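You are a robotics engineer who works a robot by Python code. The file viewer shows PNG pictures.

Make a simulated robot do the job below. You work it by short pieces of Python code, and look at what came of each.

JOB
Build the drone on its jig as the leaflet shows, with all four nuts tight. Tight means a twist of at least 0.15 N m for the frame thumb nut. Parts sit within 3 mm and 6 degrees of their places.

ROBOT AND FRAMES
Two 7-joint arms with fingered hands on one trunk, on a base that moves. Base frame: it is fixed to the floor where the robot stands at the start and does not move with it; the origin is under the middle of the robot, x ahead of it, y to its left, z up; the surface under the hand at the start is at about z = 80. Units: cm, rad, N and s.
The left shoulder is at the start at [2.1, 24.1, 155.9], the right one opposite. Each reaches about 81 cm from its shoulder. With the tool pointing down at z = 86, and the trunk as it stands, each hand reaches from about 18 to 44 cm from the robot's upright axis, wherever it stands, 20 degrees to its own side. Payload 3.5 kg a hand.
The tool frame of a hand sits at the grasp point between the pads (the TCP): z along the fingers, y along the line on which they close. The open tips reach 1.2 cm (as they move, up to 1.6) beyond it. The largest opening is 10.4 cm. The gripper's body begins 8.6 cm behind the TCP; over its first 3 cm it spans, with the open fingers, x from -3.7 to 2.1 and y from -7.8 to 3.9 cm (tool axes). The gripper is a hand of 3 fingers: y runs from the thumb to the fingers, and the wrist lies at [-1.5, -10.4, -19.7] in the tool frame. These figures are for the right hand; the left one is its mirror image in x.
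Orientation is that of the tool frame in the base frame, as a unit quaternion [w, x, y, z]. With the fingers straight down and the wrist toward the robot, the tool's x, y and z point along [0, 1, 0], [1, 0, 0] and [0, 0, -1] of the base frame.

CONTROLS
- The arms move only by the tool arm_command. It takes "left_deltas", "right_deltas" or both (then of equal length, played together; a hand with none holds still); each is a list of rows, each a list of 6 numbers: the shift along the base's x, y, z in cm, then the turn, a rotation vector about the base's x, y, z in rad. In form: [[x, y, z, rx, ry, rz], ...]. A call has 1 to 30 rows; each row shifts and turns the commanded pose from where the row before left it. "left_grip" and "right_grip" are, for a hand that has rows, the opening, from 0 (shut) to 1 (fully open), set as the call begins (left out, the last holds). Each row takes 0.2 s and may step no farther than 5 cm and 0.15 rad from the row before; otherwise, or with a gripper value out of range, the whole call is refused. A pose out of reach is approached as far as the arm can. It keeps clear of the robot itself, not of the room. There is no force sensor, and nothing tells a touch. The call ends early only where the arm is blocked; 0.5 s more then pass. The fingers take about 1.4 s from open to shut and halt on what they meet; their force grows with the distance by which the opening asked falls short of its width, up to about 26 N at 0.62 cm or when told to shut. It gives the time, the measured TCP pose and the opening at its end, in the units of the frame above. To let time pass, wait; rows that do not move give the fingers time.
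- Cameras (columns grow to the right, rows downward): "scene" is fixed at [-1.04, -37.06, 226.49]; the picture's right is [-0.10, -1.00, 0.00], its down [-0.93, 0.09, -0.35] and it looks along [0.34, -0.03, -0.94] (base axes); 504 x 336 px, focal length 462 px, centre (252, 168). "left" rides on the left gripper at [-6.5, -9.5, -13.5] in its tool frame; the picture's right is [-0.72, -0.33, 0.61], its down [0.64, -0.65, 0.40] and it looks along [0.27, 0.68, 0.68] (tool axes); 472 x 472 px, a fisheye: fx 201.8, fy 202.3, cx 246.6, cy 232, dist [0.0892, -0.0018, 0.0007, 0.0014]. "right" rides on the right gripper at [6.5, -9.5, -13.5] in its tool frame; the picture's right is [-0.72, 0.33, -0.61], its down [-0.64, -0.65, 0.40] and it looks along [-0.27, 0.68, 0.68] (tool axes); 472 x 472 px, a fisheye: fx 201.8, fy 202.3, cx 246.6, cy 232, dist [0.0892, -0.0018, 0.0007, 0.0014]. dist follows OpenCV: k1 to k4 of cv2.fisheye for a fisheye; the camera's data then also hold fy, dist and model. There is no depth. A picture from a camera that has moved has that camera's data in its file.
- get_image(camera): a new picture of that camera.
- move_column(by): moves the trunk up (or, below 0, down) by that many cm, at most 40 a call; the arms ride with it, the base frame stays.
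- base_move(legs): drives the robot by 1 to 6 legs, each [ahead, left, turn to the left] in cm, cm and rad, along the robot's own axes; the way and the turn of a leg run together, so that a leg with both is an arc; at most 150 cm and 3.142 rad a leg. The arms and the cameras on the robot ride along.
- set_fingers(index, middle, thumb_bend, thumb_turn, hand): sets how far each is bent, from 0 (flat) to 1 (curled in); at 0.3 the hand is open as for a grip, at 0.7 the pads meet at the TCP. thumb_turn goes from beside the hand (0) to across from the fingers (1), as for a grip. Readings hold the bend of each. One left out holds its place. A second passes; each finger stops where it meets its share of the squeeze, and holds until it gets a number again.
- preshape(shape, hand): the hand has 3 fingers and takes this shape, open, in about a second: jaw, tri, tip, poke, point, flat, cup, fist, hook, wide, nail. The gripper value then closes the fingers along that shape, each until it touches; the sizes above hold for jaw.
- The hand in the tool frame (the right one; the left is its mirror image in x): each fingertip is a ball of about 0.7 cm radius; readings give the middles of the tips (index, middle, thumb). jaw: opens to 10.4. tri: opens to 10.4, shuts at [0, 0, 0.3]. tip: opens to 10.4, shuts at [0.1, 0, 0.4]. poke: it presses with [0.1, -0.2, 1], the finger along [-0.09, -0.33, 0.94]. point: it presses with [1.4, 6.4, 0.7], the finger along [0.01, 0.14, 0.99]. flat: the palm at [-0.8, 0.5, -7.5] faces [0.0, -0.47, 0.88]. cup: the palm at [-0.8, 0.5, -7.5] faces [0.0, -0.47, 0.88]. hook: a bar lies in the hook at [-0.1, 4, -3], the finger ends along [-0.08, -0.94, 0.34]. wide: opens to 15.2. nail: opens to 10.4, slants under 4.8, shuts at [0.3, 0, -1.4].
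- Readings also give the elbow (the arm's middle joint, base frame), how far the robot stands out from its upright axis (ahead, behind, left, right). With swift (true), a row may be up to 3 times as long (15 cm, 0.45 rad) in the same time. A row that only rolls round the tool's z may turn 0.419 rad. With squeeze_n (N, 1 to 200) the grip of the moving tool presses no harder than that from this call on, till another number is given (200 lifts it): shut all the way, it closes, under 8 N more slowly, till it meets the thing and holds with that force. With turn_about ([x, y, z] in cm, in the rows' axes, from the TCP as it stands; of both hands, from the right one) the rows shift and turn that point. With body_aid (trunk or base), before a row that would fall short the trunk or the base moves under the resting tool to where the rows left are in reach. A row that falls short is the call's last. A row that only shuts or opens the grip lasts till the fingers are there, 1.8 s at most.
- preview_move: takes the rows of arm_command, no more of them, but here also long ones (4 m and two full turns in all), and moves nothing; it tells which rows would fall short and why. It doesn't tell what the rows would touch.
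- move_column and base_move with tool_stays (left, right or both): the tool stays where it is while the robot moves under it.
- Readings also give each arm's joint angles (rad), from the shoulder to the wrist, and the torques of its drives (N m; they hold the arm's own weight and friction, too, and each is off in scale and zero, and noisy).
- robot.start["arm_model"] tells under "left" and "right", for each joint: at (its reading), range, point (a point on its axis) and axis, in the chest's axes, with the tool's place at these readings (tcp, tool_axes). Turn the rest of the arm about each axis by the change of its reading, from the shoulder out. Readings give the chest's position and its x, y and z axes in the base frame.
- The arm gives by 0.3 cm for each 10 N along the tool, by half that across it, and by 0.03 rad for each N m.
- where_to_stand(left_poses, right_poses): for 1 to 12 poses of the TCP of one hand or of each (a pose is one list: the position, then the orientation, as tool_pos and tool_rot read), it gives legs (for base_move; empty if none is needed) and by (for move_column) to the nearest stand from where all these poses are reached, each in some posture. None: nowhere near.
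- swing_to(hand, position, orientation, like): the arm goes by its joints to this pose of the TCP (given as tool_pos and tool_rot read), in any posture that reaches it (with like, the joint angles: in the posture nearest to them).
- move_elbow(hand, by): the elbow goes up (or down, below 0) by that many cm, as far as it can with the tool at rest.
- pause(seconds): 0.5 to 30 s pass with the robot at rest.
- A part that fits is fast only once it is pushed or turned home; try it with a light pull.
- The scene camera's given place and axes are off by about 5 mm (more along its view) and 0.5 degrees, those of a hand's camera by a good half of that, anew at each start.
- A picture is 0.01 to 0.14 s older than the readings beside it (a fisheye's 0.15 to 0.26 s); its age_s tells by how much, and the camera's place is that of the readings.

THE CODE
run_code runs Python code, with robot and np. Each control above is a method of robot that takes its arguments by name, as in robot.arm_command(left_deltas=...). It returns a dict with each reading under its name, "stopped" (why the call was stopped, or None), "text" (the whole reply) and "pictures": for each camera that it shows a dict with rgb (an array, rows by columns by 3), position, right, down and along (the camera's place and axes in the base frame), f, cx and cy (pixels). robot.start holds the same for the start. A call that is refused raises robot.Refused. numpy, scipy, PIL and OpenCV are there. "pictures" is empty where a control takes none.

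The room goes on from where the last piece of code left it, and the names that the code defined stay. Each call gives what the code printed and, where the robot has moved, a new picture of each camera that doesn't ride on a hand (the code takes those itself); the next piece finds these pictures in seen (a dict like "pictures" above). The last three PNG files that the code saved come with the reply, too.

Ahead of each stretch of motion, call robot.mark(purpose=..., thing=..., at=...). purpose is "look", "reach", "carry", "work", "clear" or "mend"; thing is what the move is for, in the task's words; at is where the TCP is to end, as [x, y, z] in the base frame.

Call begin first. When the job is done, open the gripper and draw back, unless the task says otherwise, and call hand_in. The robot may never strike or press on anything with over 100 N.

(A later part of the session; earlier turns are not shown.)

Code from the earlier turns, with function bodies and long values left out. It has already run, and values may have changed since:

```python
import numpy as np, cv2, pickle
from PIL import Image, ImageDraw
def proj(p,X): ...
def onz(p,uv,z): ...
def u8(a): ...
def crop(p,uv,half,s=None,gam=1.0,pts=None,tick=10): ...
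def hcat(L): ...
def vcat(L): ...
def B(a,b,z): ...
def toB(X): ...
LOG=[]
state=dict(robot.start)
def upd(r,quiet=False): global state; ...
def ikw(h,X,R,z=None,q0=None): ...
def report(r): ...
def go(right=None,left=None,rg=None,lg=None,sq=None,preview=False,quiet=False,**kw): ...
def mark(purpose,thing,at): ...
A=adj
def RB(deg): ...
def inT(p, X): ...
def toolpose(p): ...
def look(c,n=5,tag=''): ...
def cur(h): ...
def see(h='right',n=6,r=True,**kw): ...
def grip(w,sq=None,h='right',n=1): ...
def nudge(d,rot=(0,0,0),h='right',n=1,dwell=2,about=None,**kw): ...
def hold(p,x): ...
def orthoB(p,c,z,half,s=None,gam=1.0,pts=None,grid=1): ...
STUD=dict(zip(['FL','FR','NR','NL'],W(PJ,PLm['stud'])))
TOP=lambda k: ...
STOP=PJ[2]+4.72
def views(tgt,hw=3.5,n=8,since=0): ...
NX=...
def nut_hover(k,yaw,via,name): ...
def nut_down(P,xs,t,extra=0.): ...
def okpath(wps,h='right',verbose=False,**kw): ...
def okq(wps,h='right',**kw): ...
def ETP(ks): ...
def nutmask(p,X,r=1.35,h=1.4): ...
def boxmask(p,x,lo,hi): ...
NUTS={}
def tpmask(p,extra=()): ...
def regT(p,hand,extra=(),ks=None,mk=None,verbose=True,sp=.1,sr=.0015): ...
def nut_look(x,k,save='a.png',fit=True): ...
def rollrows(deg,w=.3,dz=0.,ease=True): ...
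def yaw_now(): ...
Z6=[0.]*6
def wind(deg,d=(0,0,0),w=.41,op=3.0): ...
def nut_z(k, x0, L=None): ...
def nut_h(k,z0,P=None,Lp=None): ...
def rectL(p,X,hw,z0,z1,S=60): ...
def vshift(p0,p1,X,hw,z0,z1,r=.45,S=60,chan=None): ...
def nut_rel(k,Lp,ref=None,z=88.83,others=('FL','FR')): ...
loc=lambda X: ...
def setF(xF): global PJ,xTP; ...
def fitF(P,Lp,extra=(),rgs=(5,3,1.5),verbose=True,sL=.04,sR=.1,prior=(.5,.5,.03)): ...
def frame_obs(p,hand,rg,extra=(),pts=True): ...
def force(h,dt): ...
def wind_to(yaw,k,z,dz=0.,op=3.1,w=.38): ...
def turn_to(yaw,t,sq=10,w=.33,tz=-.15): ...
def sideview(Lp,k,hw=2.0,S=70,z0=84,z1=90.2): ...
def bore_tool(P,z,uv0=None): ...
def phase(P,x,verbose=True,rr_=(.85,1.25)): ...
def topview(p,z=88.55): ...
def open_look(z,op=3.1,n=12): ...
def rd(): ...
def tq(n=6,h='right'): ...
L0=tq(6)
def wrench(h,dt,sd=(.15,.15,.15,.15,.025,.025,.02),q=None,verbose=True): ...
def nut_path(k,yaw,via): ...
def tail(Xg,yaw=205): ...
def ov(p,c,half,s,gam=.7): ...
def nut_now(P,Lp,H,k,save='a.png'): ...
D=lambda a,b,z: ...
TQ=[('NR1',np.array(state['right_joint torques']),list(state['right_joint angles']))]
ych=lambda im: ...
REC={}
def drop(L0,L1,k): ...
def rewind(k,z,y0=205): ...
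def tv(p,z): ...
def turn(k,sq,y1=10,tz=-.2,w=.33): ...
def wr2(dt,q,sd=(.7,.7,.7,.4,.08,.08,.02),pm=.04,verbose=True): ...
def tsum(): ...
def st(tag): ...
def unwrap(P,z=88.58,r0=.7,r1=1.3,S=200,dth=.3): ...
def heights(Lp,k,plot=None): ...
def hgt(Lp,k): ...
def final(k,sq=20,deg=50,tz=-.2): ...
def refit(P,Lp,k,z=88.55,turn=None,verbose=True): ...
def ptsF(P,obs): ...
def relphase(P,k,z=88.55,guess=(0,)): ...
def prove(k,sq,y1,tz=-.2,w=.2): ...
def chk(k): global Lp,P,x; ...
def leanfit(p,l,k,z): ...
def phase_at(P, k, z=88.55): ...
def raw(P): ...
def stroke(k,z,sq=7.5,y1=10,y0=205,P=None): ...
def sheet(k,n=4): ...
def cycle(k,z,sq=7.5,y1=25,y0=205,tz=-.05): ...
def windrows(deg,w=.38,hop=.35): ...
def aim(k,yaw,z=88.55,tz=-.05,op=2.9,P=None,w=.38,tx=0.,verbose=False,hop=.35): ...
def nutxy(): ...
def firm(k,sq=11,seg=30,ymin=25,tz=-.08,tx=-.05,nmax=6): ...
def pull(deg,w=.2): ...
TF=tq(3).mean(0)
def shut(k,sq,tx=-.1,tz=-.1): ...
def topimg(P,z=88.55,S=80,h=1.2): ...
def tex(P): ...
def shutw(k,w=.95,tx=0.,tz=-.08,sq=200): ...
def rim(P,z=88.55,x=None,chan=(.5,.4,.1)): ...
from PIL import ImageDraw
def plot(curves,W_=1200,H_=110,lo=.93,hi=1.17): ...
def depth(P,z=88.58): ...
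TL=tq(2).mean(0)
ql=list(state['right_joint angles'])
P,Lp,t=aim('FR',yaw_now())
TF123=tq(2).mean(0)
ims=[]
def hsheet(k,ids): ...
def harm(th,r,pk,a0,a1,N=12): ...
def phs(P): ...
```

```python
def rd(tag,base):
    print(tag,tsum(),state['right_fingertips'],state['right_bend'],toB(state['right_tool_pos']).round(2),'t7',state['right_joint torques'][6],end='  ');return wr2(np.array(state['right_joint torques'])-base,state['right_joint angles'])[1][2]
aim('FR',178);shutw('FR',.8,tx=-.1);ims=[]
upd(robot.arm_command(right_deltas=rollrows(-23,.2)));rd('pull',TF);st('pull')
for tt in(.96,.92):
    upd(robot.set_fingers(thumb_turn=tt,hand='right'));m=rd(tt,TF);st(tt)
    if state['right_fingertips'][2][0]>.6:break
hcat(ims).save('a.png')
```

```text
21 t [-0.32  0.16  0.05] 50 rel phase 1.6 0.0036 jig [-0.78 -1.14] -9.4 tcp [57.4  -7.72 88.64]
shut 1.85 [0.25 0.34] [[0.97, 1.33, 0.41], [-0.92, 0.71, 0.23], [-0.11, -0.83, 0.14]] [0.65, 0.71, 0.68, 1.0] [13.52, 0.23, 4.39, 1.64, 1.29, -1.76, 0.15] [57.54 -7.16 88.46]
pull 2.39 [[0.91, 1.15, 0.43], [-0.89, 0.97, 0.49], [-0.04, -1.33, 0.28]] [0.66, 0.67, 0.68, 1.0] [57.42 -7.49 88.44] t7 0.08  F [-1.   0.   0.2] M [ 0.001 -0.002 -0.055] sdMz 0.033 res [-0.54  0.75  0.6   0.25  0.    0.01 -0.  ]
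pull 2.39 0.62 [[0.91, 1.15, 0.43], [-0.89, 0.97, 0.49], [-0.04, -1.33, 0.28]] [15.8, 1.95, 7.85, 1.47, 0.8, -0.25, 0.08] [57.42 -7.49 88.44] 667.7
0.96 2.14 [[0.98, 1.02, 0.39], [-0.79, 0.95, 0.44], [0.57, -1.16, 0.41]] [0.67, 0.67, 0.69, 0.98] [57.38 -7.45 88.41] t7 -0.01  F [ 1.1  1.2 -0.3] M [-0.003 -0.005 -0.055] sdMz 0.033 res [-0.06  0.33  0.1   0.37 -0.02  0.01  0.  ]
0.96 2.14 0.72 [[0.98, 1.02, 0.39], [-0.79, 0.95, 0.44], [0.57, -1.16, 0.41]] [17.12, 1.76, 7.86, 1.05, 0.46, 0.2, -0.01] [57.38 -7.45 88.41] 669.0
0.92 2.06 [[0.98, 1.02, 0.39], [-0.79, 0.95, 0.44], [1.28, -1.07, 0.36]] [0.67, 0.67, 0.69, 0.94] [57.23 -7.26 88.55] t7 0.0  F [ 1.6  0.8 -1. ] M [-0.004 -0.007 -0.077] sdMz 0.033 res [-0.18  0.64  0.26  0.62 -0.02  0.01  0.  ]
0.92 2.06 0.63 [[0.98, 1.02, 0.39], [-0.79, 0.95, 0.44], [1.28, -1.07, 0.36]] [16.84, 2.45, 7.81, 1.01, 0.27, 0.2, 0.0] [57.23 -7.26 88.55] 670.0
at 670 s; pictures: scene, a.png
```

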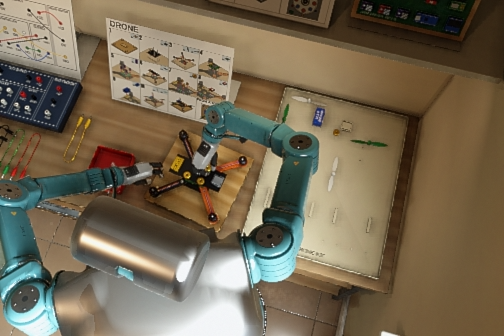

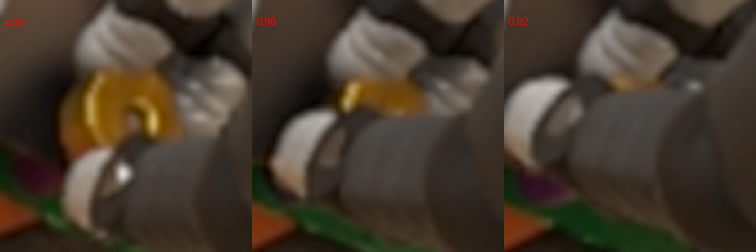

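```python
def phsum(e):
    o=phs(e['P']);return '%s sum %.1f amp %.0f old %.1f'%([(round(np.degrees(np.angle(c))/12%30),round(abs(c)*1000)) for c in o],np.degrees(np.angle(o.sum()))/12%30,abs(o.sum())*250,e['rel'])
upd(robot.arm_command(right_deltas=[Z6],right_grip=2.9/10.4));print(state['right_fingertips'],state['right_shape'])
P=see(r=False);aim('FR',205,P=P,tz=.05);print(phsum(REC['FR'][-1]),state['right_joint torques'])
shutw('FR',1.3,tz=.05);pull(20);aim('FR',205);print(phsum(REC['FR'][-1]),state['right_joint torques'])
hcat([crop(A(raw(e['P'])),proj(A(raw(e['P'])),bore_tool(raw(e['P']),88.55)[1][:3]),16,s=12,gam=.8,tick=100) for e in REC['FR'][-2:]]).save('a.png')
```

```text
[[0.88, 2.21, 0.46], [-0.81, 2.1, 0.4], [0.17, -2.33, 0.25]] tri
22 t [-0.21 -0.04  0.08] 42 rel phase 3.0 0.0014 jig [-0.72 -1.16] -9.3 tcp [57.39 -7.64 88.64]
[(22, 6), (17, 14), (29, 18), (16, 7)] sum 21.8 amp 5 old 3.0 [18.65, 0.03, 5.79, 0.33, 0.32, -0.69, 0.07]
shut 2.83 [-0.22  0.09] [[0.91, 1.2, 0.39], [-0.95, 1.5, 0.3], [0.03, -1.48, 0.18]] [0.66, 0.65, 0.64, 1.0] [18.19, -0.31, 6.56, 0.63, 0.6, -0.66, -0.02] [57.48 -7.51 88.65]
yaw 185 2.84 [-0.14  0.04] thumb -0.33 [18.41, -0.12, 8.95, 1.28, 1.02, 0.48, 0.03] [-0.04 -0.    0.02]
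23 t [-0.11  0.08  0.1 ] 43 rel phase 4.3 0.0034 jig [-0.77 -1.15] -9.3 tcp [57.49 -7.49 88.7 ]
[(20, 14), (27, 14), (21, 13), (27, 7)] sum 23.7 amp 9 old 4.3 [18.63, 1.16, 6.13, 0.87, 0.36, -0.48, 0.05]
at 678 s; pictures: scene, a.png
```

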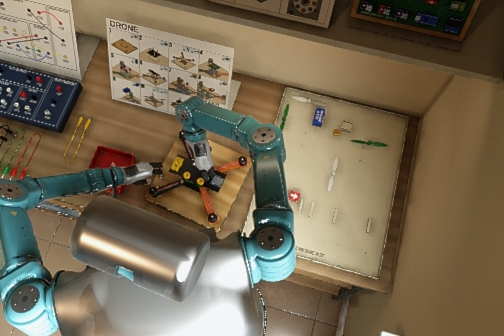

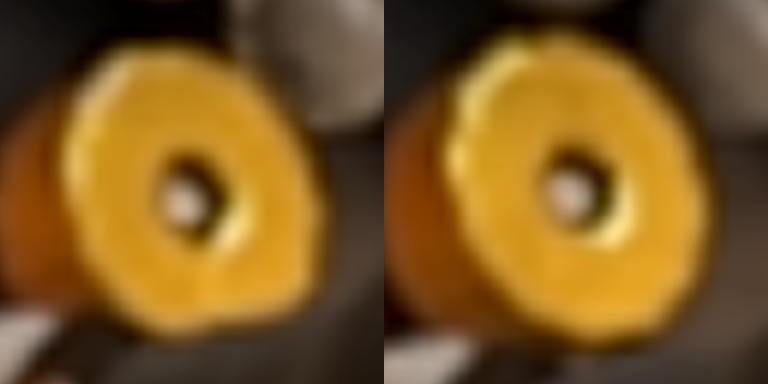

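```python
F205=np.array([18.64,.6,5.96,.6,.34,-.58,.06])
q185=ikw('right',B(57.45,-7.5,88.66),RB(185))[0]
wr2(np.array([18.41,-.12,8.95,1.28,1.02,.48,.03])-(F205*.6+TF*.4),q185);print(q185.round(2),wr2.J.round(3))
q123=[1.124,.761,-1.571,1.59,1.768,-.824,-1.07]
for tl in([16.48,2.37,11.11,.85,.52,1.52,0],[15.08,1.61,8.53,1.39,.84,.53,.17],[16.29,3.11,9.2,1.27,.32,.99,.12],[16.85,3.32,9.86,.9,.2,1.17,-.01],[17.,3.25,10.03,.73,.11,1.3,.04]):wr2(np.array(tl)-TF123,q123)
```

```text
F [-0.2  4.5  1. ] M [-0.006 -0.003 -0.173] sdMz 0.032 res [-0.58  0.69  0.98  0.06  0.    0.   -0.  ]
[ 1.2   0.39 -1.56  1.1   1.86 -1.55 -2.07] [[ 0.39   0.     0.395  0.    -1.     0.   ]
 [ 0.093 -0.51  -0.037 -0.366  0.    -0.931]
 [ 0.182  0.202  0.237  0.861 -0.38  -0.339]
 [-0.172  0.219  0.07   0.361 -0.013  0.932]
 [-0.126  0.167  0.078  0.707  0.655 -0.264]
 [ 0.16   0.142 -0.051  0.482 -0.721 -0.498]
 [-0.026 -0.028  0.008 -0.501  0.24  -0.832]]
F [2.6 4.4 2. ] M [-0.001  0.    -0.126] sdMz 0.036 res [-0.87  0.7   0.63 -0.19  0.04  0.01 -0.  ]
F [-1.   1.5  0.9] M [-0.008  0.    -0.15 ] sdMz 0.036 res [ 0.02 -0.18 -0.03 -0.37  0.03 -0.   -0.  ]
F [2.1 2.  0.9] M [-0.014 -0.013 -0.231] sdMz 0.036 res [ 0.04  0.42 -0.16  0.62 -0.05  0.01  0.  ]
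F [3.3 2.4 1.6] M [-0.005 -0.007 -0.122] sdMz 0.036 res [-0.15  0.55 -0.05  0.43 -0.02  0.01  0.  ]
F [3.8 2.7 1.1] M [-0.013 -0.011 -0.213] sdMz 0.036 res [-0.08  0.34  0.05  0.54 -0.04  0.01  0.  ]
at 678 s; pictures: none, as the robot has not moved
```

```python
def base_at(y,B205=None,B155=None):
    a=(205-y)/50;return (F205 if B205 is None else B205)*(1-a)+(TF if B155 is None else B155)*a
def pullm(deg,base,w=.2):
    r=upd(robot.arm_command(right_deltas=rollrows(-deg,w)));report(r);y=yaw_now();print('yaw %.0f'%y,tsum(),nutxy().round(2),'thumb',state['right_fingertips'][2][0],end=' ')
    return -wr2(np.array(state['right_joint torques'])-base(y),state['right_joint angles'])[1][2]
shutw('FR',1.05,tx=-.15,tz=.08)
for d_ in(18,8,8):
    m=pullm(d_,base_at)
    if state['right_fingertips'][2][0]<-.55:break
```

```text
shut 2.76 [-0.12  0.03] [[0.89, 1.17, 0.53], [-0.79, 1.4, 0.36], [0.11, -1.47, 0.24]] [0.66, 0.64, 0.63, 1.0] [18.93, 0.41, 6.83, 0.34, 0.51, -0.28, -0.04] [57.48 -7.5  88.71]
yaw 187 2.6 [-0.28  0.22] thumb -0.33 F [-0.8  5.7 -1. ] M [ 0.003  0.006 -0.081] sdMz 0.032 res [-0.46  0.62  0.58 -0.49  0.03  0.   -0.  ]
yaw 179 2.78 [-0.11  0.03] thumb -0.26 F [ 0.3  5.5 -1.2] M [-0.002  0.001 -0.155] sdMz 0.032 res [-0.47  0.81  0.57 -0.17  0.02  0.01 -0.  ]
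yaw 171 2.78 [-0.11  0.03] thumb -0.26 F [ 0.8  4.1 -1.1] M [-0.01  -0.005 -0.208] sdMz 0.032 res [-0.35  0.24  0.52 -0.01  0.    0.   -0.  ]
at 682 s; pictures: scene
```

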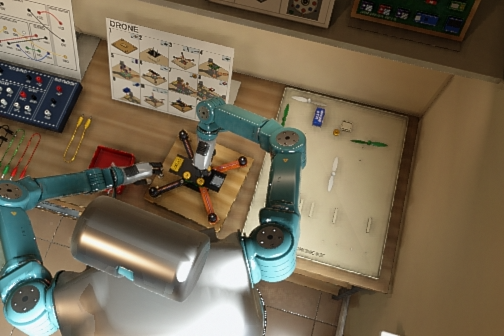

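```python
for d_ in(8,8):
    m=pullm(d_,base_at)
    if state['right_fingertips'][2][0]<-.55:break
upd(robot.pause(seconds=.5));wr2(np.array(state['right_joint torques'])-base_at(yaw_now()),state['right_joint angles']);print(state['right_fingertips'])
```

```text
yaw 163 2.78 [-0.1   0.03] thumb -0.21 F [2.  3.5 1.6] M [-0.012 -0.009 -0.202] sdMz 0.032 res [-0.4   0.37  0.73  0.41 -0.02  0.    0.  ]
yaw 155 2.74 [-0.08 -0.01] thumb 0.44 F [3.  5.1 1.2] M [-0.01  -0.01  -0.237] sdMz 0.033 res [-0.56  1.06  0.65  0.59 -0.01  0.02  0.  ]
F [3.5 5.6 1.4] M [-0.014 -0.01  -0.253] sdMz 0.033 res [-0.33  0.55  0.48  0.44 -0.02  0.01  0.  ]
[[0.94, 1.06, 0.28], [-0.79, 1.38, 0.38], [0.39, -1.48, 0.36]]
at 684 s; pictures: scene
```

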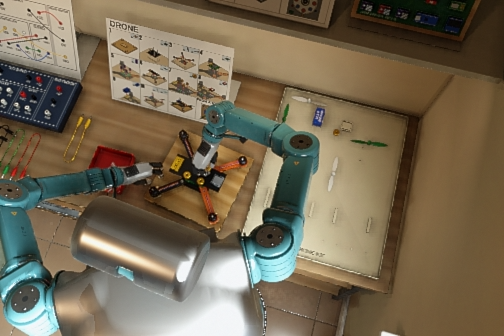

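```python
NUTS['FR']=np.r_[STUD['FR'][:2],88.55]
def step_to(k,yaw,name,dz=1.55):
    X,R=cur('right');G=np.r_[STUD[k][:2],88.65+dz];mark('reach',name,G-[0,0,dz])
    if state['right_width']<2.3:upd(robot.arm_command(right_deltas=[Z6],right_grip=2.9/10.4))
    wp=[(np.r_[X[:2],90.3],R),(G,RB(yaw))]
    if not okpath(wp,v=1.6,w=.14,blend=.6):return None
    go(right=wp,v=1.6,w=.14,blend=.6,quiet=True)
    P=see(r=False);t,x,n=bore_tool(P,88.55);print('hover',t.round(2),n,toB(x[:3]-TOP(k)).round(2))
    if n<20 or np.linalg.norm((x[:3]-TOP(k))[:2])>.8:return None
    d=toolpose(P)[1]@(t-[-.12,.03,.1])
    upd(robot.arm_command(right_deltas=[[*map(float,d*[1,1,.3]),0,0,0],[0,0,float(d[2]*.45),0,0,0],[0,0,float(d[2]*.25),0,0,0]]))
    return aim(k,yaw_now())
o=step_to('NR',155,'second frame thumb nut')
P=LOG[-2];Lp=LOG[-1];print(state['right_joint torques'])
hcat([crop(A(raw(P)),(236,268),45,gam=.7,s=6,tick=100),crop(A(Lp),(255,145),45,gam=.7,s=6,tick=100)]).save('a.png')
```

```text
hover [ 0.05 -0.04  1.56] 26 [ 0.03 -0.09  0.27]
14 t [-0.22  0.03  0.23] 21 rel phase 0.3 0.0070 jig [-0.73 -1.19] -9.4 tcp [52.61 -6.97 88.76]
[15.5, 1.93, 7.71, 1.02, 0.57, -0.08, 0.05]
at 689 s; pictures: scene, a.png
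```

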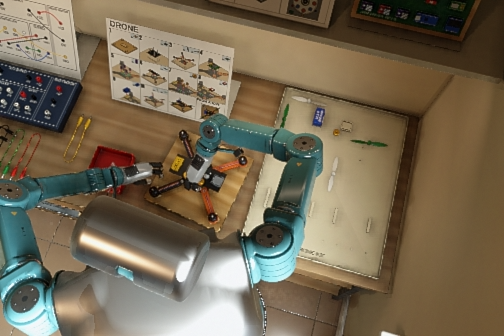

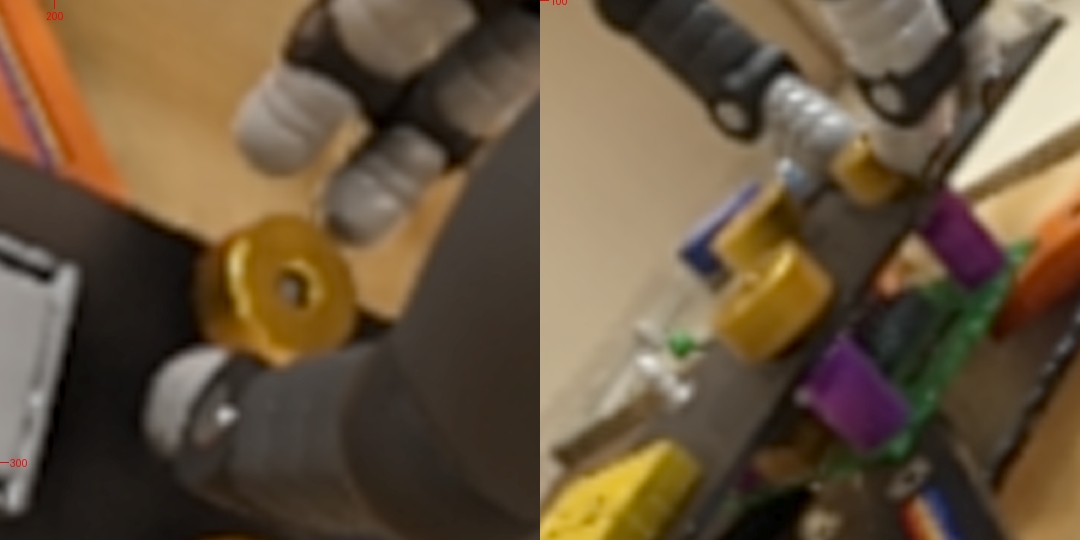

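```python
def tighten(k,base,steps=(18,8,8,8,8),w=1.05):
    shutw(k,w,tx=-.15,tz=.08);L=[]
    for d_ in steps:
        m=pullm(d_,base);L.append((yaw_now(),np.array(state['right_joint torques']),list(state['right_joint angles'])))
        if state['right_fingertips'][2][0]<-.6 or abs(nutxy()[0])>.6:break
    upd(robot.pause(seconds=.5));tl=np.array(state['right_joint torques']);print('held',end=' ');wr2(tl-base(yaw_now()),state['right_joint angles']);return L,tl
b155=np.array(state['right_joint torques']);b102=L0.mean(0)+[0,0,0,0,.05,0,.02]
def baseNR(y):
    b123=b155+TF123-TF
    return np.array([np.interp(y,[102,123,155],[b102[j],b123[j],b155[j]]) for j in range(7)])
mark('work','second frame thumb nut',cur('right')[0])
LN,tl=tighten('NR',baseNR)
```

```text
shut 2.6 [-0.41  0.04] [[0.77, 0.99, 0.44], [-0.87, 1.48, 0.4], [0.13, -1.37, 0.33]] [0.68, 0.64, 0.64, 1.0] [16.23, 1.95, 8.42, 1.39, 0.56, 0.21, 0.03] [52.45 -7.01 88.57]
yaw 137 2.73 [-0.55  0.09] thumb -0.26 F [3.5 4.2 0.3] M [-0.007 -0.009 -0.15 ] sdMz 0.035 res [-0.24  0.59  0.13  0.56 -0.03  0.01  0.  ]
yaw 129 2.66 [-0.56  0.06] thumb 0.11 F [ 5.1  3.2 -0.2] M [-0.005 -0.01  -0.078] sdMz 0.037 res [-0.09  0.33  0.03  0.7  -0.06  0.01  0.  ]
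yaw 122 2.64 [-0.56  0.15] thumb 0.08 F [6.3 2.7 1.2] M [-0.005 -0.01  -0.103] sdMz 0.038 res [ 0.02  0.34 -0.27  0.59 -0.05  0.01  0.  ]
yaw 113 2.62 [-0.44  0.08] thumb -0.01 F [ 6.   2.7 -1.6] M [-0.008 -0.008 -0.145] sdMz 0.040 res [-0.04  0.17 -0.15  0.32 -0.04  0.    0.  ]
yaw 106 2.51 [-0.55  0.19] thumb 0.2 F [8.3 2.2 0.6] M [-0.001 -0.007 -0.081] sdMz 0.041 res [-0.87  0.59  0.44  0.39 -0.04  0.01  0.  ]
held F [9.4 0.5 2.2] M [-0.009 -0.016 -0.18 ] sdMz 0.041 res [-0.93  0.42  0.41  0.82 -0.1  -0.    0.  ]
at 695 s; pictures: scene
```

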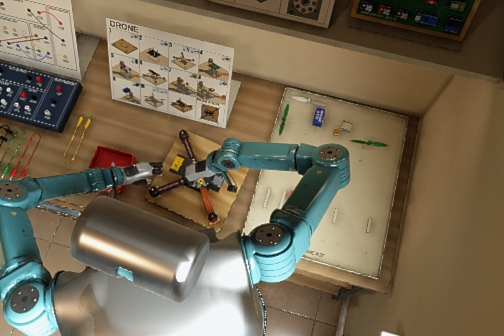

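```python
ql=list(state['right_joint angles']);P,Lp,t=aim('NR',yaw_now());bN106=tq(2).mean(0);print(bN106);wr2(tl-bN106,ql);wr2(LN[-1][1]-bN106,ql)
print(phsum(REC['NR'][-2]));print(phsum(REC['NR'][-1]))
hcat([crop(A(raw(P)),(236,268),45,gam=.7,s=6,tick=100),crop(A(Lp),(255,145),45,gam=.7,s=6,tick=100)]).save('a.png')
```

```text
15 t [-0.14  0.31  0.06] 39 rel phase 15.8 0.0029 jig [-0.8  -1.14] -10.1 tcp [52.51 -6.86 88.57]
[12.285  3.335  6.85   0.97   0.04   0.32  -0.055]
F [ 9.1 -0.5  5.1] M [-0.019 -0.02  -0.234] sdMz 0.041 res [-0.23 -0.64  0.32  0.89 -0.13 -0.04  0.01]
F [8.  1.2 3.5] M [-0.011 -0.011 -0.135] sdMz 0.041 res [-0.18 -0.47  0.35  0.46 -0.07 -0.03  0.  ]
[(8, 8), (23, 41), (1, 4), (3, 16)] sum 25.8 amp 7 old 0.3
[(21, 6), (5, 9), (9, 7), (8, 9)] sum 7.7 amp 4 old 15.8
at 698 s; pictures: scene, a.png
```

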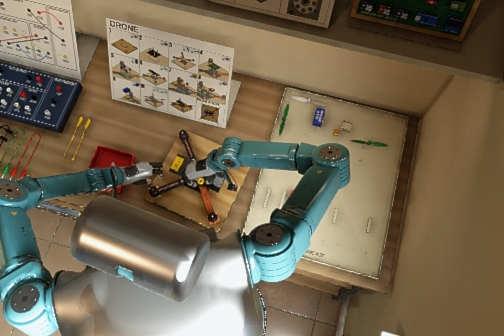

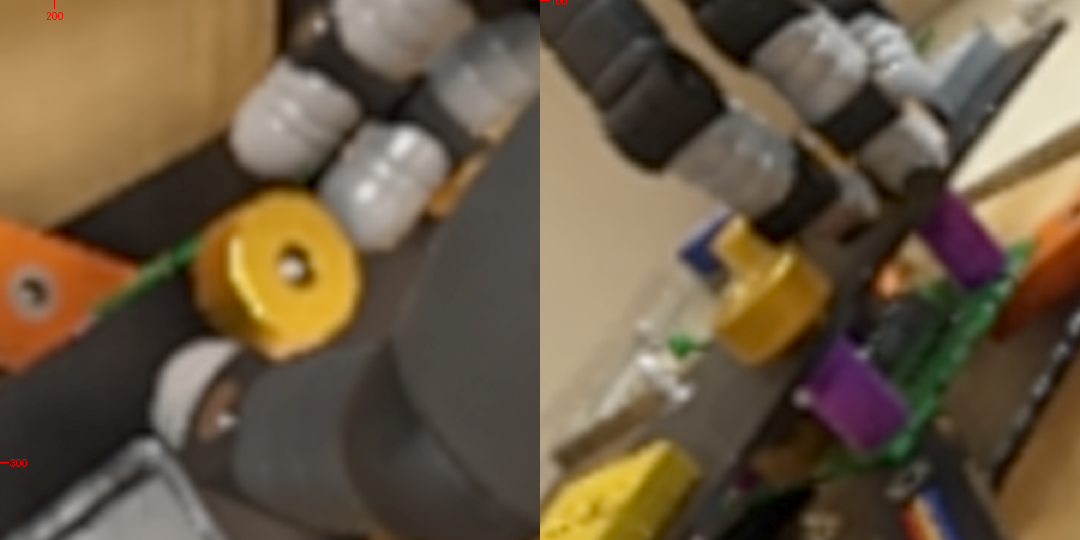

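```python
def tighten(k,base,steps=(18,8,8,8,8),w=1.05,tx=0.):
    shutw(k,w,tx=tx,tz=.1);L=[]
    for d_ in steps:
        m=pullm(d_,base);L.append((yaw_now(),np.array(state['right_joint torques']),list(state['right_joint angles'])))
        if state['right_fingertips'][2][0]<-.6 or abs(nutxy()[0])>.6:break
    upd(robot.pause(seconds=.5));L.append((yaw_now(),np.array(state['right_joint torques']),list(state['right_joint angles'])));return L
def judge(L,y0,b0,b1):
    y1=L[-1][0]
    for y,tl,q in L:
        a=(y0-y)/(y0-y1);print('yaw %.0f'%y,end=' ');wr2(tl-(b0*(1-a)+b1*a),q)
b17=np.array([10.02,1.59,4.69,3.04,-.64,.21,.01])
LN=tighten('NR',lambda y:bN106+(b17-bN106)*(106-y)/89)
P,Lp,t=aim('NR',yaw_now());bN56=tq(2).mean(0);print(bN56);judge(LN,106,bN106,bN56);print(phsum(REC['NR'][-1]))
```

```text
shut 2.69 [-0.04  0.16] [[0.91, 1.32, 0.42], [-0.92, 1.37, 0.31], [-0.03, -1.34, 0.08]] [0.65, 0.66, 0.64, 1.0] [13.66, 2.18, 9.04, 2.31, 0.29, 1.38, 0.01] [52.58 -6.83 88.52]
yaw 87 2.78 [-0.16  0.14] thumb -0.44 F [1.8 4.8 3. ] M [ 0.005  0.001 -0.098] sdMz 0.040 res [-1.12  1.6   0.21 -0.05  0.    0.06 -0.  ]
yaw 79 2.74 [-0.18  0.16] thumb -0.03 F [5.7 3.8 4.2] M [-0.009 -0.011 -0.245] sdMz 0.038 res [-1.31  0.49  0.44  0.3  -0.04  0.01  0.  ]
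yaw 71 2.84 [-0.33  0.13] thumb -0.17 F [5.2 1.9 5.2] M [-0.007 -0.01  -0.224] sdMz 0.038 res [-1.67  0.62  0.6   0.28 -0.05  0.01  0.  ]
yaw 63 2.82 [-0.2   0.12] thumb -0.24 F [3.8 2.5 4.7] M [-0.008 -0.005 -0.236] sdMz 0.037 res [-1.09  0.82  0.76  0.03 -0.01  0.03  0.  ]
yaw 55 2.68 [-0.25  0.11] thumb 0.29 F [ 5.6 -0.   5.2] M [-0.011 -0.011 -0.278] sdMz 0.037 res [-1.42  0.32  0.61  0.17 -0.03  0.01  0.  ]
16 t [ 0.13 -0.03  0.04] 47 rel phase 13.0 0.0029 jig [-0.73 -1.2 ] -9.5 tcp [52.74 -6.75 88.61]
[10.405  3.06   6.445  2.665 -0.415  0.42   0.045]
yaw 87 F [1.7 4.8 2.4] M [ 0.004  0.003 -0.071] sdMz 0.040 res [-0.69  1.32  0.11 -0.16  0.02  0.05 -0.  ]
yaw 79 F [5.6 3.8 3.4] M [-0.011 -0.009 -0.212] sdMz 0.038 res [-0.71  0.07  0.3   0.19 -0.03 -0.    0.  ]
yaw 71 F [5.3 1.9 4.1] M [-0.009 -0.009 -0.185] sdMz 0.038 res [-0.9   0.04  0.39  0.18 -0.03 -0.    0.  ]
yaw 63 F [3.9 2.4 3.3] M [-0.01  -0.004 -0.192] sdMz 0.037 res [-0.2   0.04  0.44 -0.05  0.01  0.    0.  ]
yaw 55 F [ 5.8 -0.2  3.8] M [-0.015 -0.01  -0.23 ] sdMz 0.037 res [-0.42 -0.68  0.16  0.08 -0.02 -0.02  0.  ]
yaw 55 F [ 5.5 -0.2  3.7] M [-0.011 -0.002 -0.179] sdMz 0.037 res [ 0.19 -0.13  0.39 -0.1   0.02 -0.   -0.  ]
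[(5, 9), (4, 11), (3, 5), (4, 7)] sum 4.1 amp 8 old 13.0
at 706 s; pictures: scene
```

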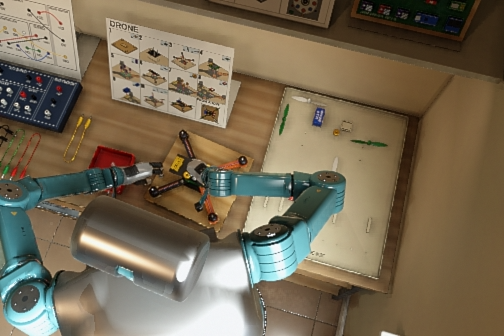

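```python
o=step_to('NL',62,'first frame thumb nut')
if o is not None:
    P,Lp,t=o;bL0=np.array(state['right_joint torques']);print(bL0,phsum(REC['NL'][-1]))
    hcat([crop(A(raw(P)),(236,268),45,gam=.7,s=6,tick=100),crop(A(Lp),(255,145),45,gam=.7,s=6,tick=100)]).save('a.png')
    if np.linalg.norm(t[:2])<.42:
        mark('work','first frame thumb nut',cur('right')[0])
        LL=tighten('NL',lambda y:bL0+(b17-bN56)*(62-y)/39)
        P,Lp,t=aim('NL',yaw_now());bL1=tq(2).mean(0);print(bL1);judge(LL,62,bL0,bL1);print(phsum(REC['NL'][-1]))
```

```text
hover [-0.05 -0.1   1.53] 40 [-0.08  0.21  0.27]
1 t [-0.08 -0.06  0.19] 43 rel phase 18.2 0.0013 jig [-0.81 -1.13] -9.3 tcp [53.19 -1.88 88.79]
[12.    2.26  7.    2.54 -0.35  0.46  0.  ] [(26, 14), (6, 13), (25, 6), (5, 5)] sum 0.2 amp 5 old 18.2
shut 2.79 [0.03 0.14] [[0.89, 1.4, 0.43], [-0.82, 1.4, 0.25], [0.09, -1.39, 0.38]] [0.65, 0.65, 0.65, 1.0] [12.83, 2.5, 7.79, 2.58, -0.6, 0.63, 0.04] [53.38 -1.85 88.83]
yaw 44 2.8 [-0.25  0.12] thumb -0.26 F [ 3.  -2.2  3.2] M [-0.014 -0.01  -0.199] sdMz 0.037 res [-0.93 -1.04  0.62  0.01 -0.02 -0.03 -0.  ]
yaw 36 2.86 [-0.21  0.15] thumb -0.16 F [ 2.4 -3.6  4.2] M [-0.015 -0.013 -0.239] sdMz 0.038 res [-1.14 -1.03  0.34  0.03 -0.04 -0.02 -0.  ]
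yaw 28 2.82 [-0.13  0.12] thumb -0.07 F [ 2.2 -3.1  3.4] M [-0.015 -0.009 -0.206] sdMz 0.037 res [-0.51 -1.11  0.26 -0.12 -0.02 -0.02 -0.  ]
yaw 20 2.78 [-0.08  0.11] thumb -0.07 F [ 1.7 -3.4  4.3] M [-0.011 -0.008 -0.205] sdMz 0.038 res [-0.84 -0.42  0.47  0.01 -0.02 -0.01 -0.  ]
yaw 12 2.76 [-0.14  0.07] thumb -0.03 F [ 1.7 -3.6  3. ] M [-0.022 -0.013 -0.334] sdMz 0.037 res [-0.83 -1.41  0.72 -0.25 -0.02 -0.02 -0.  ]
2 t [ 0.11 -0.01  0.19] 47 rel phase 13.5 0.0013 jig [-0.84 -1.13] -9.5 tcp [53.4  -2.09 88.79]
[11.105 -0.42   5.175  2.845 -0.65   0.115  0.01 ]
yaw 44 F [ 2.9 -2.2  3.2] M [-0.011 -0.008 -0.171] sdMz 0.037 res [-0.8  -0.72  0.47  0.03 -0.02 -0.02 -0.  ]
yaw 36 F [ 2.4 -3.6  4.2] M [-0.011 -0.011 -0.199] sdMz 0.038 res [-0.95 -0.58  0.14  0.07 -0.03 -0.01 -0.  ]
yaw 28 F [ 2.2 -3.   3.4] M [-0.01  -0.007 -0.153] sdMz 0.037 res [-0.25 -0.51  0.   -0.04 -0.01 -0.01 -0.  ]
yaw 20 F [ 1.7 -3.3  4.2] M [-0.005 -0.005 -0.139] sdMz 0.038 res [-0.52  0.29  0.15  0.13 -0.01  0.01  0.  ]
yaw 12 F [ 1.8 -3.5  2.9] M [-0.015 -0.009 -0.255] sdMz 0.037 res [-0.45 -0.58  0.35 -0.09 -0.01 -0.01 -0.  ]
yaw 12 F [ 1.3 -4.2  3.3] M [-0.014 -0.004 -0.212] sdMz 0.037 res [ 0.38 -0.5   0.29 -0.19  0.01 -0.01 -0.  ]
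[(7, 7), (1, 7), (7, 6), (29, 3)] sum 4.0 amp 4 old 13.5
at 719 s; pictures: scene, a.png
```

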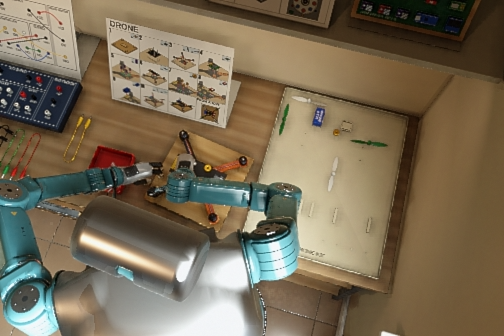

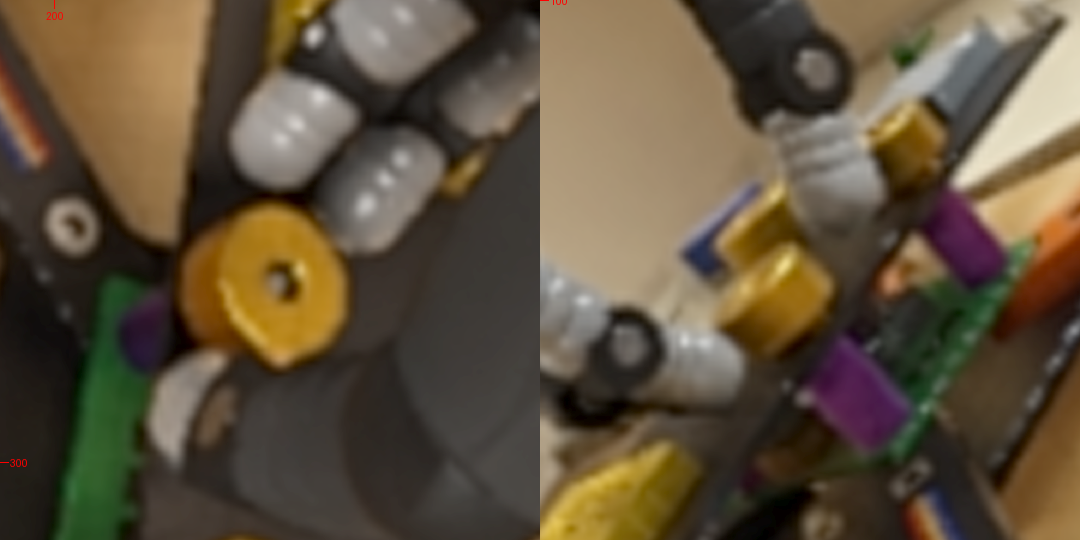

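```python
sets={'NR':([TQ[0][1]]+[e['tq'] for e in REC['NR'][:6]],REC['NR'][0]['q'],10),
 'FR10':([np.array([10.36,2.72,4.85,3.04,-.91,.25,-.03])]+[e['tq'] for e in REC['FR'][:5]],REC['FR'][0]['q'],10),
 'FR25':([REC['FR'][i]['tq'] for i in(7,8)],REC['FR'][7]['q'],25)}
rowsA=[];yv=[]
for n,(L_,q,y) in sets.items():
    m=np.mean(L_,0)
    for tl in L_:
        F_,M_=wr2(tl-m,q,verbose=False);fx=F_[:2]@[np.cos(np.radians(y+90)),np.sin(np.radians(y+90))];fy=F_[:2]@[np.cos(np.radians(y)),np.sin(np.radians(y))]
        rowsA.append([fx,fy,F_[2]]);yv.append(M_[2]);print(n,np.round([fx,fy,F_[2]],1),round(M_[2],3),round((tl-m)[6],3))
Aq=np.array(rowsA);yv=np.array(yv);co=np.linalg.lstsq(Aq,yv,rcond=None)[0];sd=np.std(yv-Aq@co,ddof=6);print(co.round(4),(sd*np.sqrt(np.diag(np.linalg.inv(Aq.T@Aq)))).round(4),sd)
print('free strokes against open hand');wr2(np.mean(sets['NR'][0],0)-bL1,REC['NR'][0]['q']);wr2(np.mean(sets['NR'][0],0)-b17,REC['NR'][0]['q'])
```

```text
NR [-3.5 -3.8 -0.6] -0.044 -0.141
NR [ 1.1 -2.3 -1.7] 0.007 -0.011
NR [-2.  -0.1  0.6] 0.006 -0.071
NR [-0.8  2.1 -0.7] -0.034 0.019
NR [ 2.3 -0.3  0.1] 0.052 0.039
NR [3.3 2.7 1.1] 0.055 0.119
NR [-0.4  1.7  1.2] -0.043 0.049
FR10 [ 1.4  0.2 -0.9] 0.137 -0.058
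FR10 [-0.6  0.2  0.6] -0.011 -0.008
FR10 [-1.6  0.1  0.8] -0.068 0.002
FR10 [-3.1 -2.6  0.9] -0.071 -0.078
FR10 [ 1.6  0.8 -0.9] -0.027 0.082
FR10 [ 2.3  1.4 -0.5] 0.04 0.062
FR25 [-0.5 -0.5  0.3] -0.046 0.015
FR25 [ 0.5  0.5 -0.3] 0.046 -0.015
[ 0.021 -0.004 -0.007] [0.009 0.011 0.018] 0.05038252007500124
free strokes against open hand
F [ 2.3 -2.7  0.7] M [-0.001 -0.007 -0.089] sdMz 0.038 res [-0.84  0.36 -0.24  0.2  -0.03  0.01  0.  ]
F [ 1.8 -3.1  2. ] M [-0.012 -0.005 -0.107] sdMz 0.038 res [ 0.07 -1.52  0.15 -0.33 -0.01 -0.03 -0.  ]
at 719 s; pictures: none, as the robot has not moved
```

```python
X,R=cur('right')
for yaw in(0,10,20,30):
    via=[(X+[0,0,3.6],R),(X+D(6,-10,5),RB(15))]
    wp,G=nut_path('N1',yaw,via);print(yaw,okq(wp+[(G,RB(yaw)),(G+[0,0,1.6],RB(yaw))],v=4.5,w=.14,blend=2.5))
ids=views(NX['N1'][:3],hw=3,n=6);hcat([orthoB(LOG[i],(84,-43),81.8,9,s=24,grid=2) for i in ids[:3]]).save('a.png')
```

```text
0 True
10 True
20 True
30 True
(np.float64(12.8), 92, 'r', [82.0, -44.0, 94.0])
(np.float64(14.0), 91, 'r', [82.0, -44.0, 96.0])
(np.float64(14.0), 93, 'r', [82.0, -44.0, 96.0])
(np.float64(20.8), 90, 'r', [78.0, -45.0, 102.0])
(np.float64(25.0), 37, 'r', [85.0, -23.0, 95.0])
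(np.float64(26.7), 38, 'r', [85.0, -23.0, 97.0])
at 719 s; pictures: scene, a.png
```

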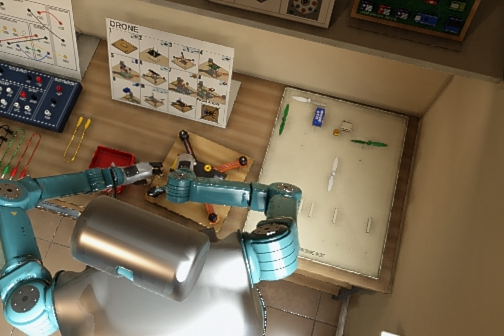

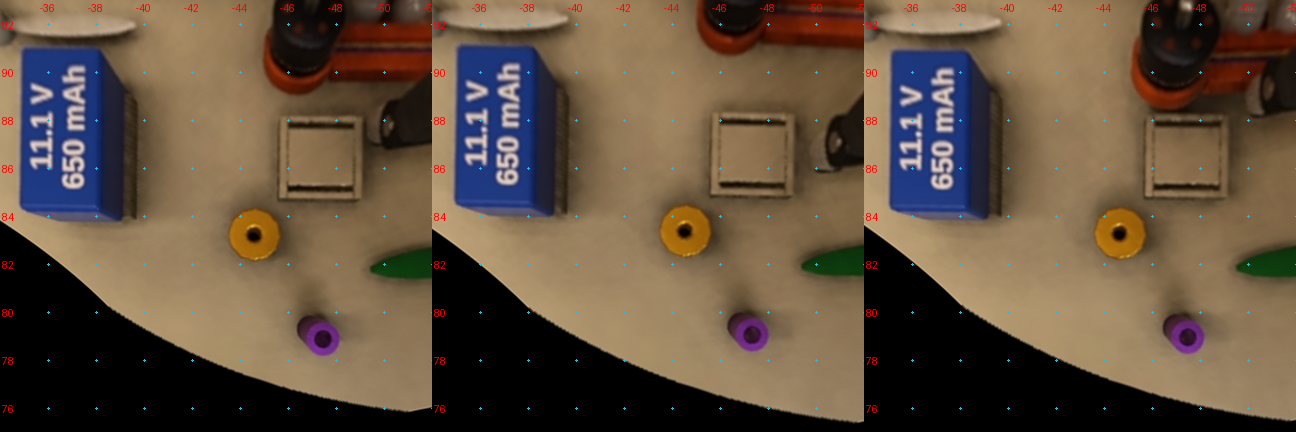

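```python
NUTS['NL']=np.r_[STUD['NL'][:2],88.55];NT=np.array([0,.08,-.14]);yaw=30
via=[(X+[0,0,3.6],R),(X+D(6,-10,5),RB(15))]
wp,G=nut_path('N1',yaw,via)
if okpath(wp+[(G,RB(yaw))],v=4.5,w=.14,blend=2.5):
    P,xs,t=nut_hover('N1',yaw,via,'fourth frame thumb nut');print(bore_tool(P,81.78)[0])
    hcat([orthoB(P,toB(xs[:3])[:2],81.8,4,s=80,pts=[xs[:3]]),crop(A(P),(235,265),70,gam=.8,s=4.5)]).save('a.png')
```

```text
right B [ 82.82 -44.56  83.81] rot/down [-0.1  0.1 29.7] w 3.28 elbow [ 50.2 -52.2 117.2] q [0.56, 1.1, -0.869, 0.901, 1.861, -0.501, -0.672]
t 722.1 chest [ 16.5 -13.8 130.2] [8.36, -19.46, 0.132]
reg 424 5 med 0.33 [-0.012  0.153  0.141] [ 0.038 -0.007  0.002]
B [ 83.586 -44.51   81.648] lean [0. 0.] r 1.060 h 1.10 n [41] med 0.16
in tool [-0.472  0.696  2.354] [ 2.46  2.24 -2.39]
[-0.352  0.438  2.222]
at 722 s; pictures: scene, a.png
```

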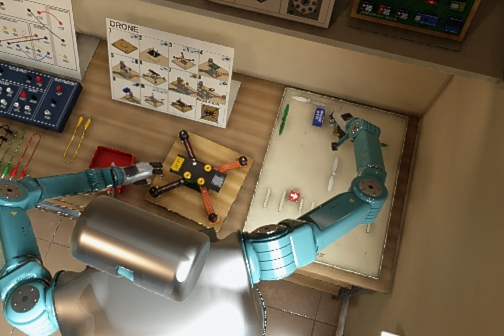

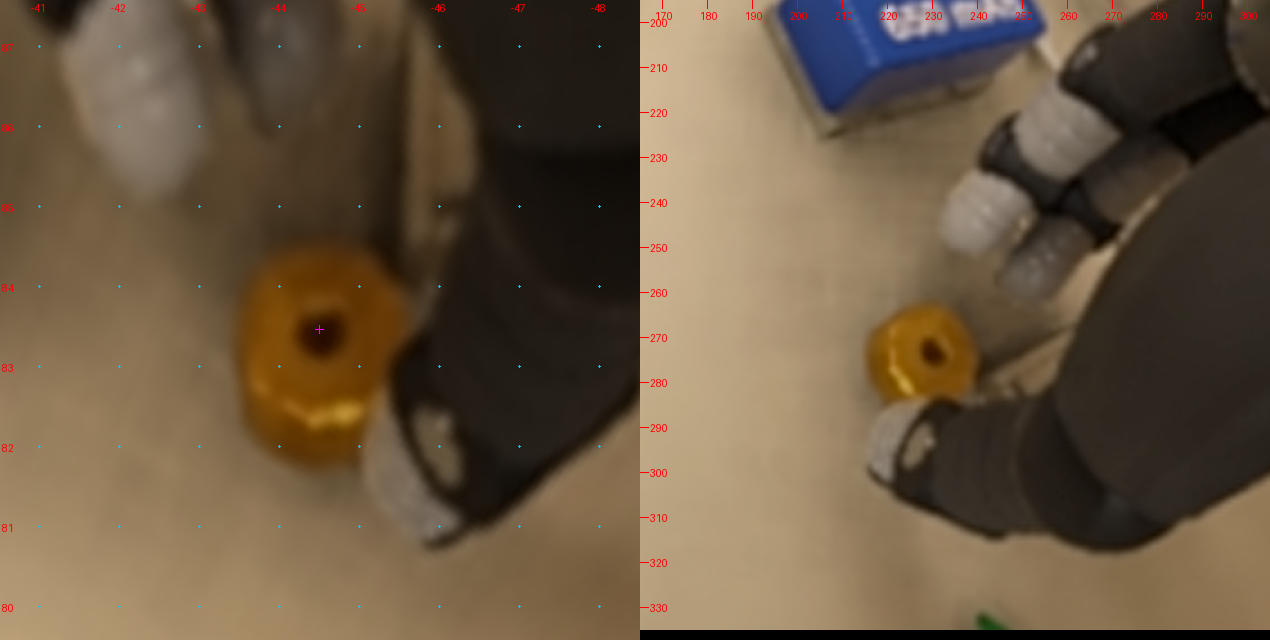

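```python
xs[:3]=bore_tool(P,81.86)[1][:3];t=inT(P,xs[:3]);print(t)
P,xs,t=nut_down(P,xs,t);tb=bore_tool(P,81.82)[0];print(tb,state['right_joint torques'])
X,R=cur('right');Xg=np.r_[STUD['FL'][:2],STOP+1.85]
def tail2(Xg,yaw=205):return [(Xg+D(6,-9,4),RB(50)),(Xg+[0,0,3],RB(130)),(Xg+[0,0,1.2],RB(yaw)),(Xg,RB(yaw))]
via=[(X+[0,0,1.6],R),(X+D(-3,2,8),RB(30))]
ok=okpath(via+tail2(Xg),v=4.5,w=.145,blend=2.5,verbose=True)
if ok and np.linalg.norm(tb[:2])<.35:
    grip(0,6,n=4);mark('carry','fourth frame thumb nut onto its stud',TOP('FL')+[0,0,1.1]);nudge([0,0,1.6],n=2)
    P=see(r=False);X,R=toolpose(P);t,x,n=bore_tool(P,X[2]-tb[2]);H=hold(P,x);print(H[0],n,tsum(),nutxy())
crop(A(P),(235,268),50,gam=.8,s=7).save('a.png')
```

```text
[-0.414  0.518  2.142]
reg 425 5 med 0.59 [0.024 0.084 0.097] [ 0.03  -0.029 -0.031]
B [ 83.249 -44.524  82.12 ] lean [0. 0.] r 1.060 h 1.10 n [36] med 0.16
in tool [ 0.131 -0.142 -0.473] [ 2.46  2.24 -2.53]
right B [ 83.438 -44.665  81.64 ] rot/down [-0.2  0.1 29.6] w 3.3 elbow [ 50.8 -49.7 115.1] q [0.592, 0.984, -0.81, 0.709, 1.901, -0.545, -0.843]
t 723.4 chest [ 16.5 -13.8 130.2] [8.36, -19.46, 0.132]
[ 0.08  -0.191 -0.172] [10.88, 12.41, 5.17, 0.77, 0.18, 0.45, 0.07]
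16 ['every row is in reach']
width 1.37 [[0.84, 1.54, 0.42], [-0.77, 1.37, 0.39], [0.01, -1.61, 0.32]] [0.64, 0.66, 0.64, 1.0] t 725.0
[ 0.089  0.014 -0.173] 22 3.22 [ 0.194 -0.051]
at 726 s; pictures: scene, a.png
```

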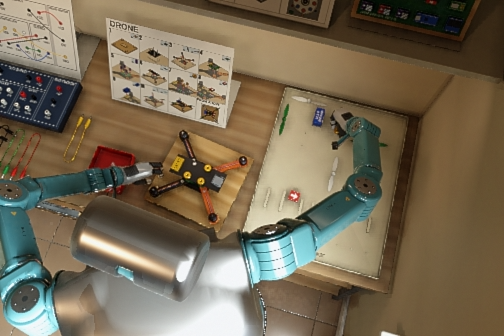

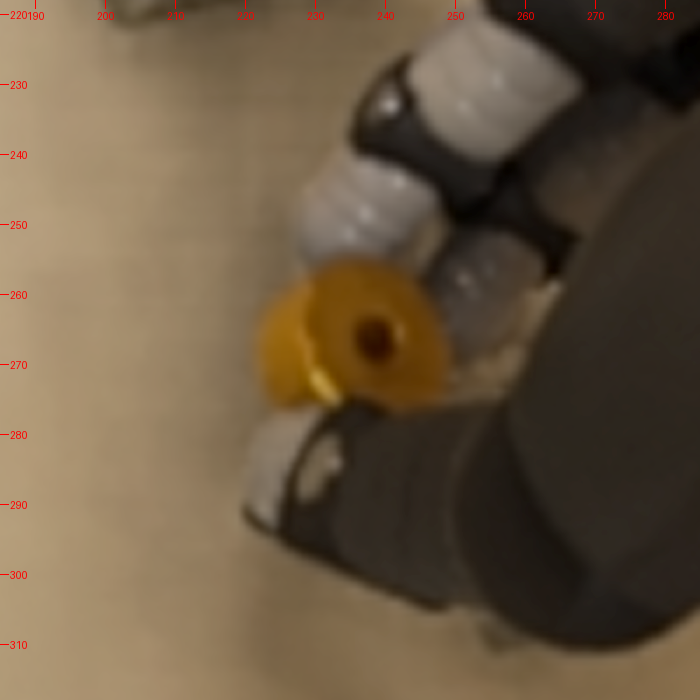

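```python
S=look('scene',4);aS=A(S)
for uv in((225,127),(110,103),(240,85)):print(uv,toB(onz(aS,uv,80)).round(1))
for z in(95,100):print(z,toB(onz(aS,(236,45),z)).round(1),toB(onz(aS,(107,15),z)).round(1))
Rg=RB(205);Xg=np.r_[STUD['FL'][:2],STOP+1.4+.5]-Rg@H[0]+D(0,.1,0)
via=[(X+D(-3,2,6.5),RB(30))]
def tail2(Xg,yaw=205):return [(Xg+D(3,-13,4),RB(45)),(Xg+[0,0,3],RB(130)),(Xg+[0,0,1.2],RB(yaw)),(Xg,RB(yaw))]
print(toB(Xg),okpath(via+tail2(Xg),v=4.5,w=.145,blend=2.5))
```

```text
(225, 127) [75.9 -7.2 80. ]
(110, 103) [74.3 34.8 80. ]
(240, 85) [93.3 -7.7 80. ]
95 [99.2 -5.2 95. ] [99.5 40.9 95. ]
100 [ 95.9  -6.3 100. ] [ 96.2  38.  100. ]
[58.061 -2.476 90.008] True
at 726 s; pictures: scene
```

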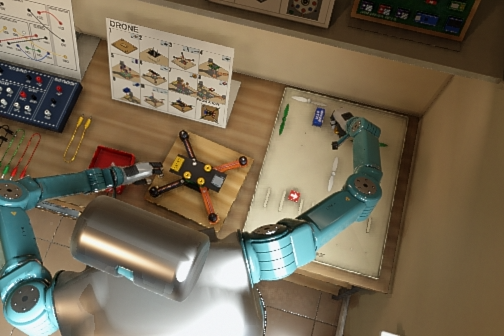

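```python
go(right=via+tail2(Xg),v=4.5,w=.145,blend=2.5,dwell=3);chk('FL');leanfit(P,Lp,'FL',toolpose(P)[0][2]-H[0][2]).save('b.png')
```

```text
right B [58.086 -2.757 90.06 ] rot/down [  -0.    -0.6 -155. ] w 1.53 elbow [ 54.1 -20.  117.8] q [1.211, 0.07, -1.452, 0.714, 1.646, -1.806, -2.417]
t 733.9 chest [ 16.3 -13.7 130. ] [8.36, -19.46, 0.132]
frame [-0.83 -1.14] turn -9.3 n [(37, 1), (35, 0)] med 0.12 float [array([-0.12, -0.05, -0.12]), array([0.02, 0.01, 0.04])]
B [57.947 -2.874 90.061] lean [0. 0.] r 1.060 h 1.10 n [18] med 0.08
top [-0.14 -0.22  1.78] in tool [ 0.219  0.093 -0.14 ]
by hold [-0.12 -0.07  1.81] bore in tool [ 0.234  0.083 -0.172] 2.9 [19.04, -0.22, 4.78, 1.06, 0.3, -0.67, 0.02] [58.09 -2.76 90.06]
B [57.96  -2.882 90.092] lean [ 3.5 -7.8] r 1.060 h 1.10 n [47] med 0.18
top [-0.12 -0.23  1.81] collar [-0.21 -0.04  0.43]
at 734 s; pictures: scene, a.png, b.png
```

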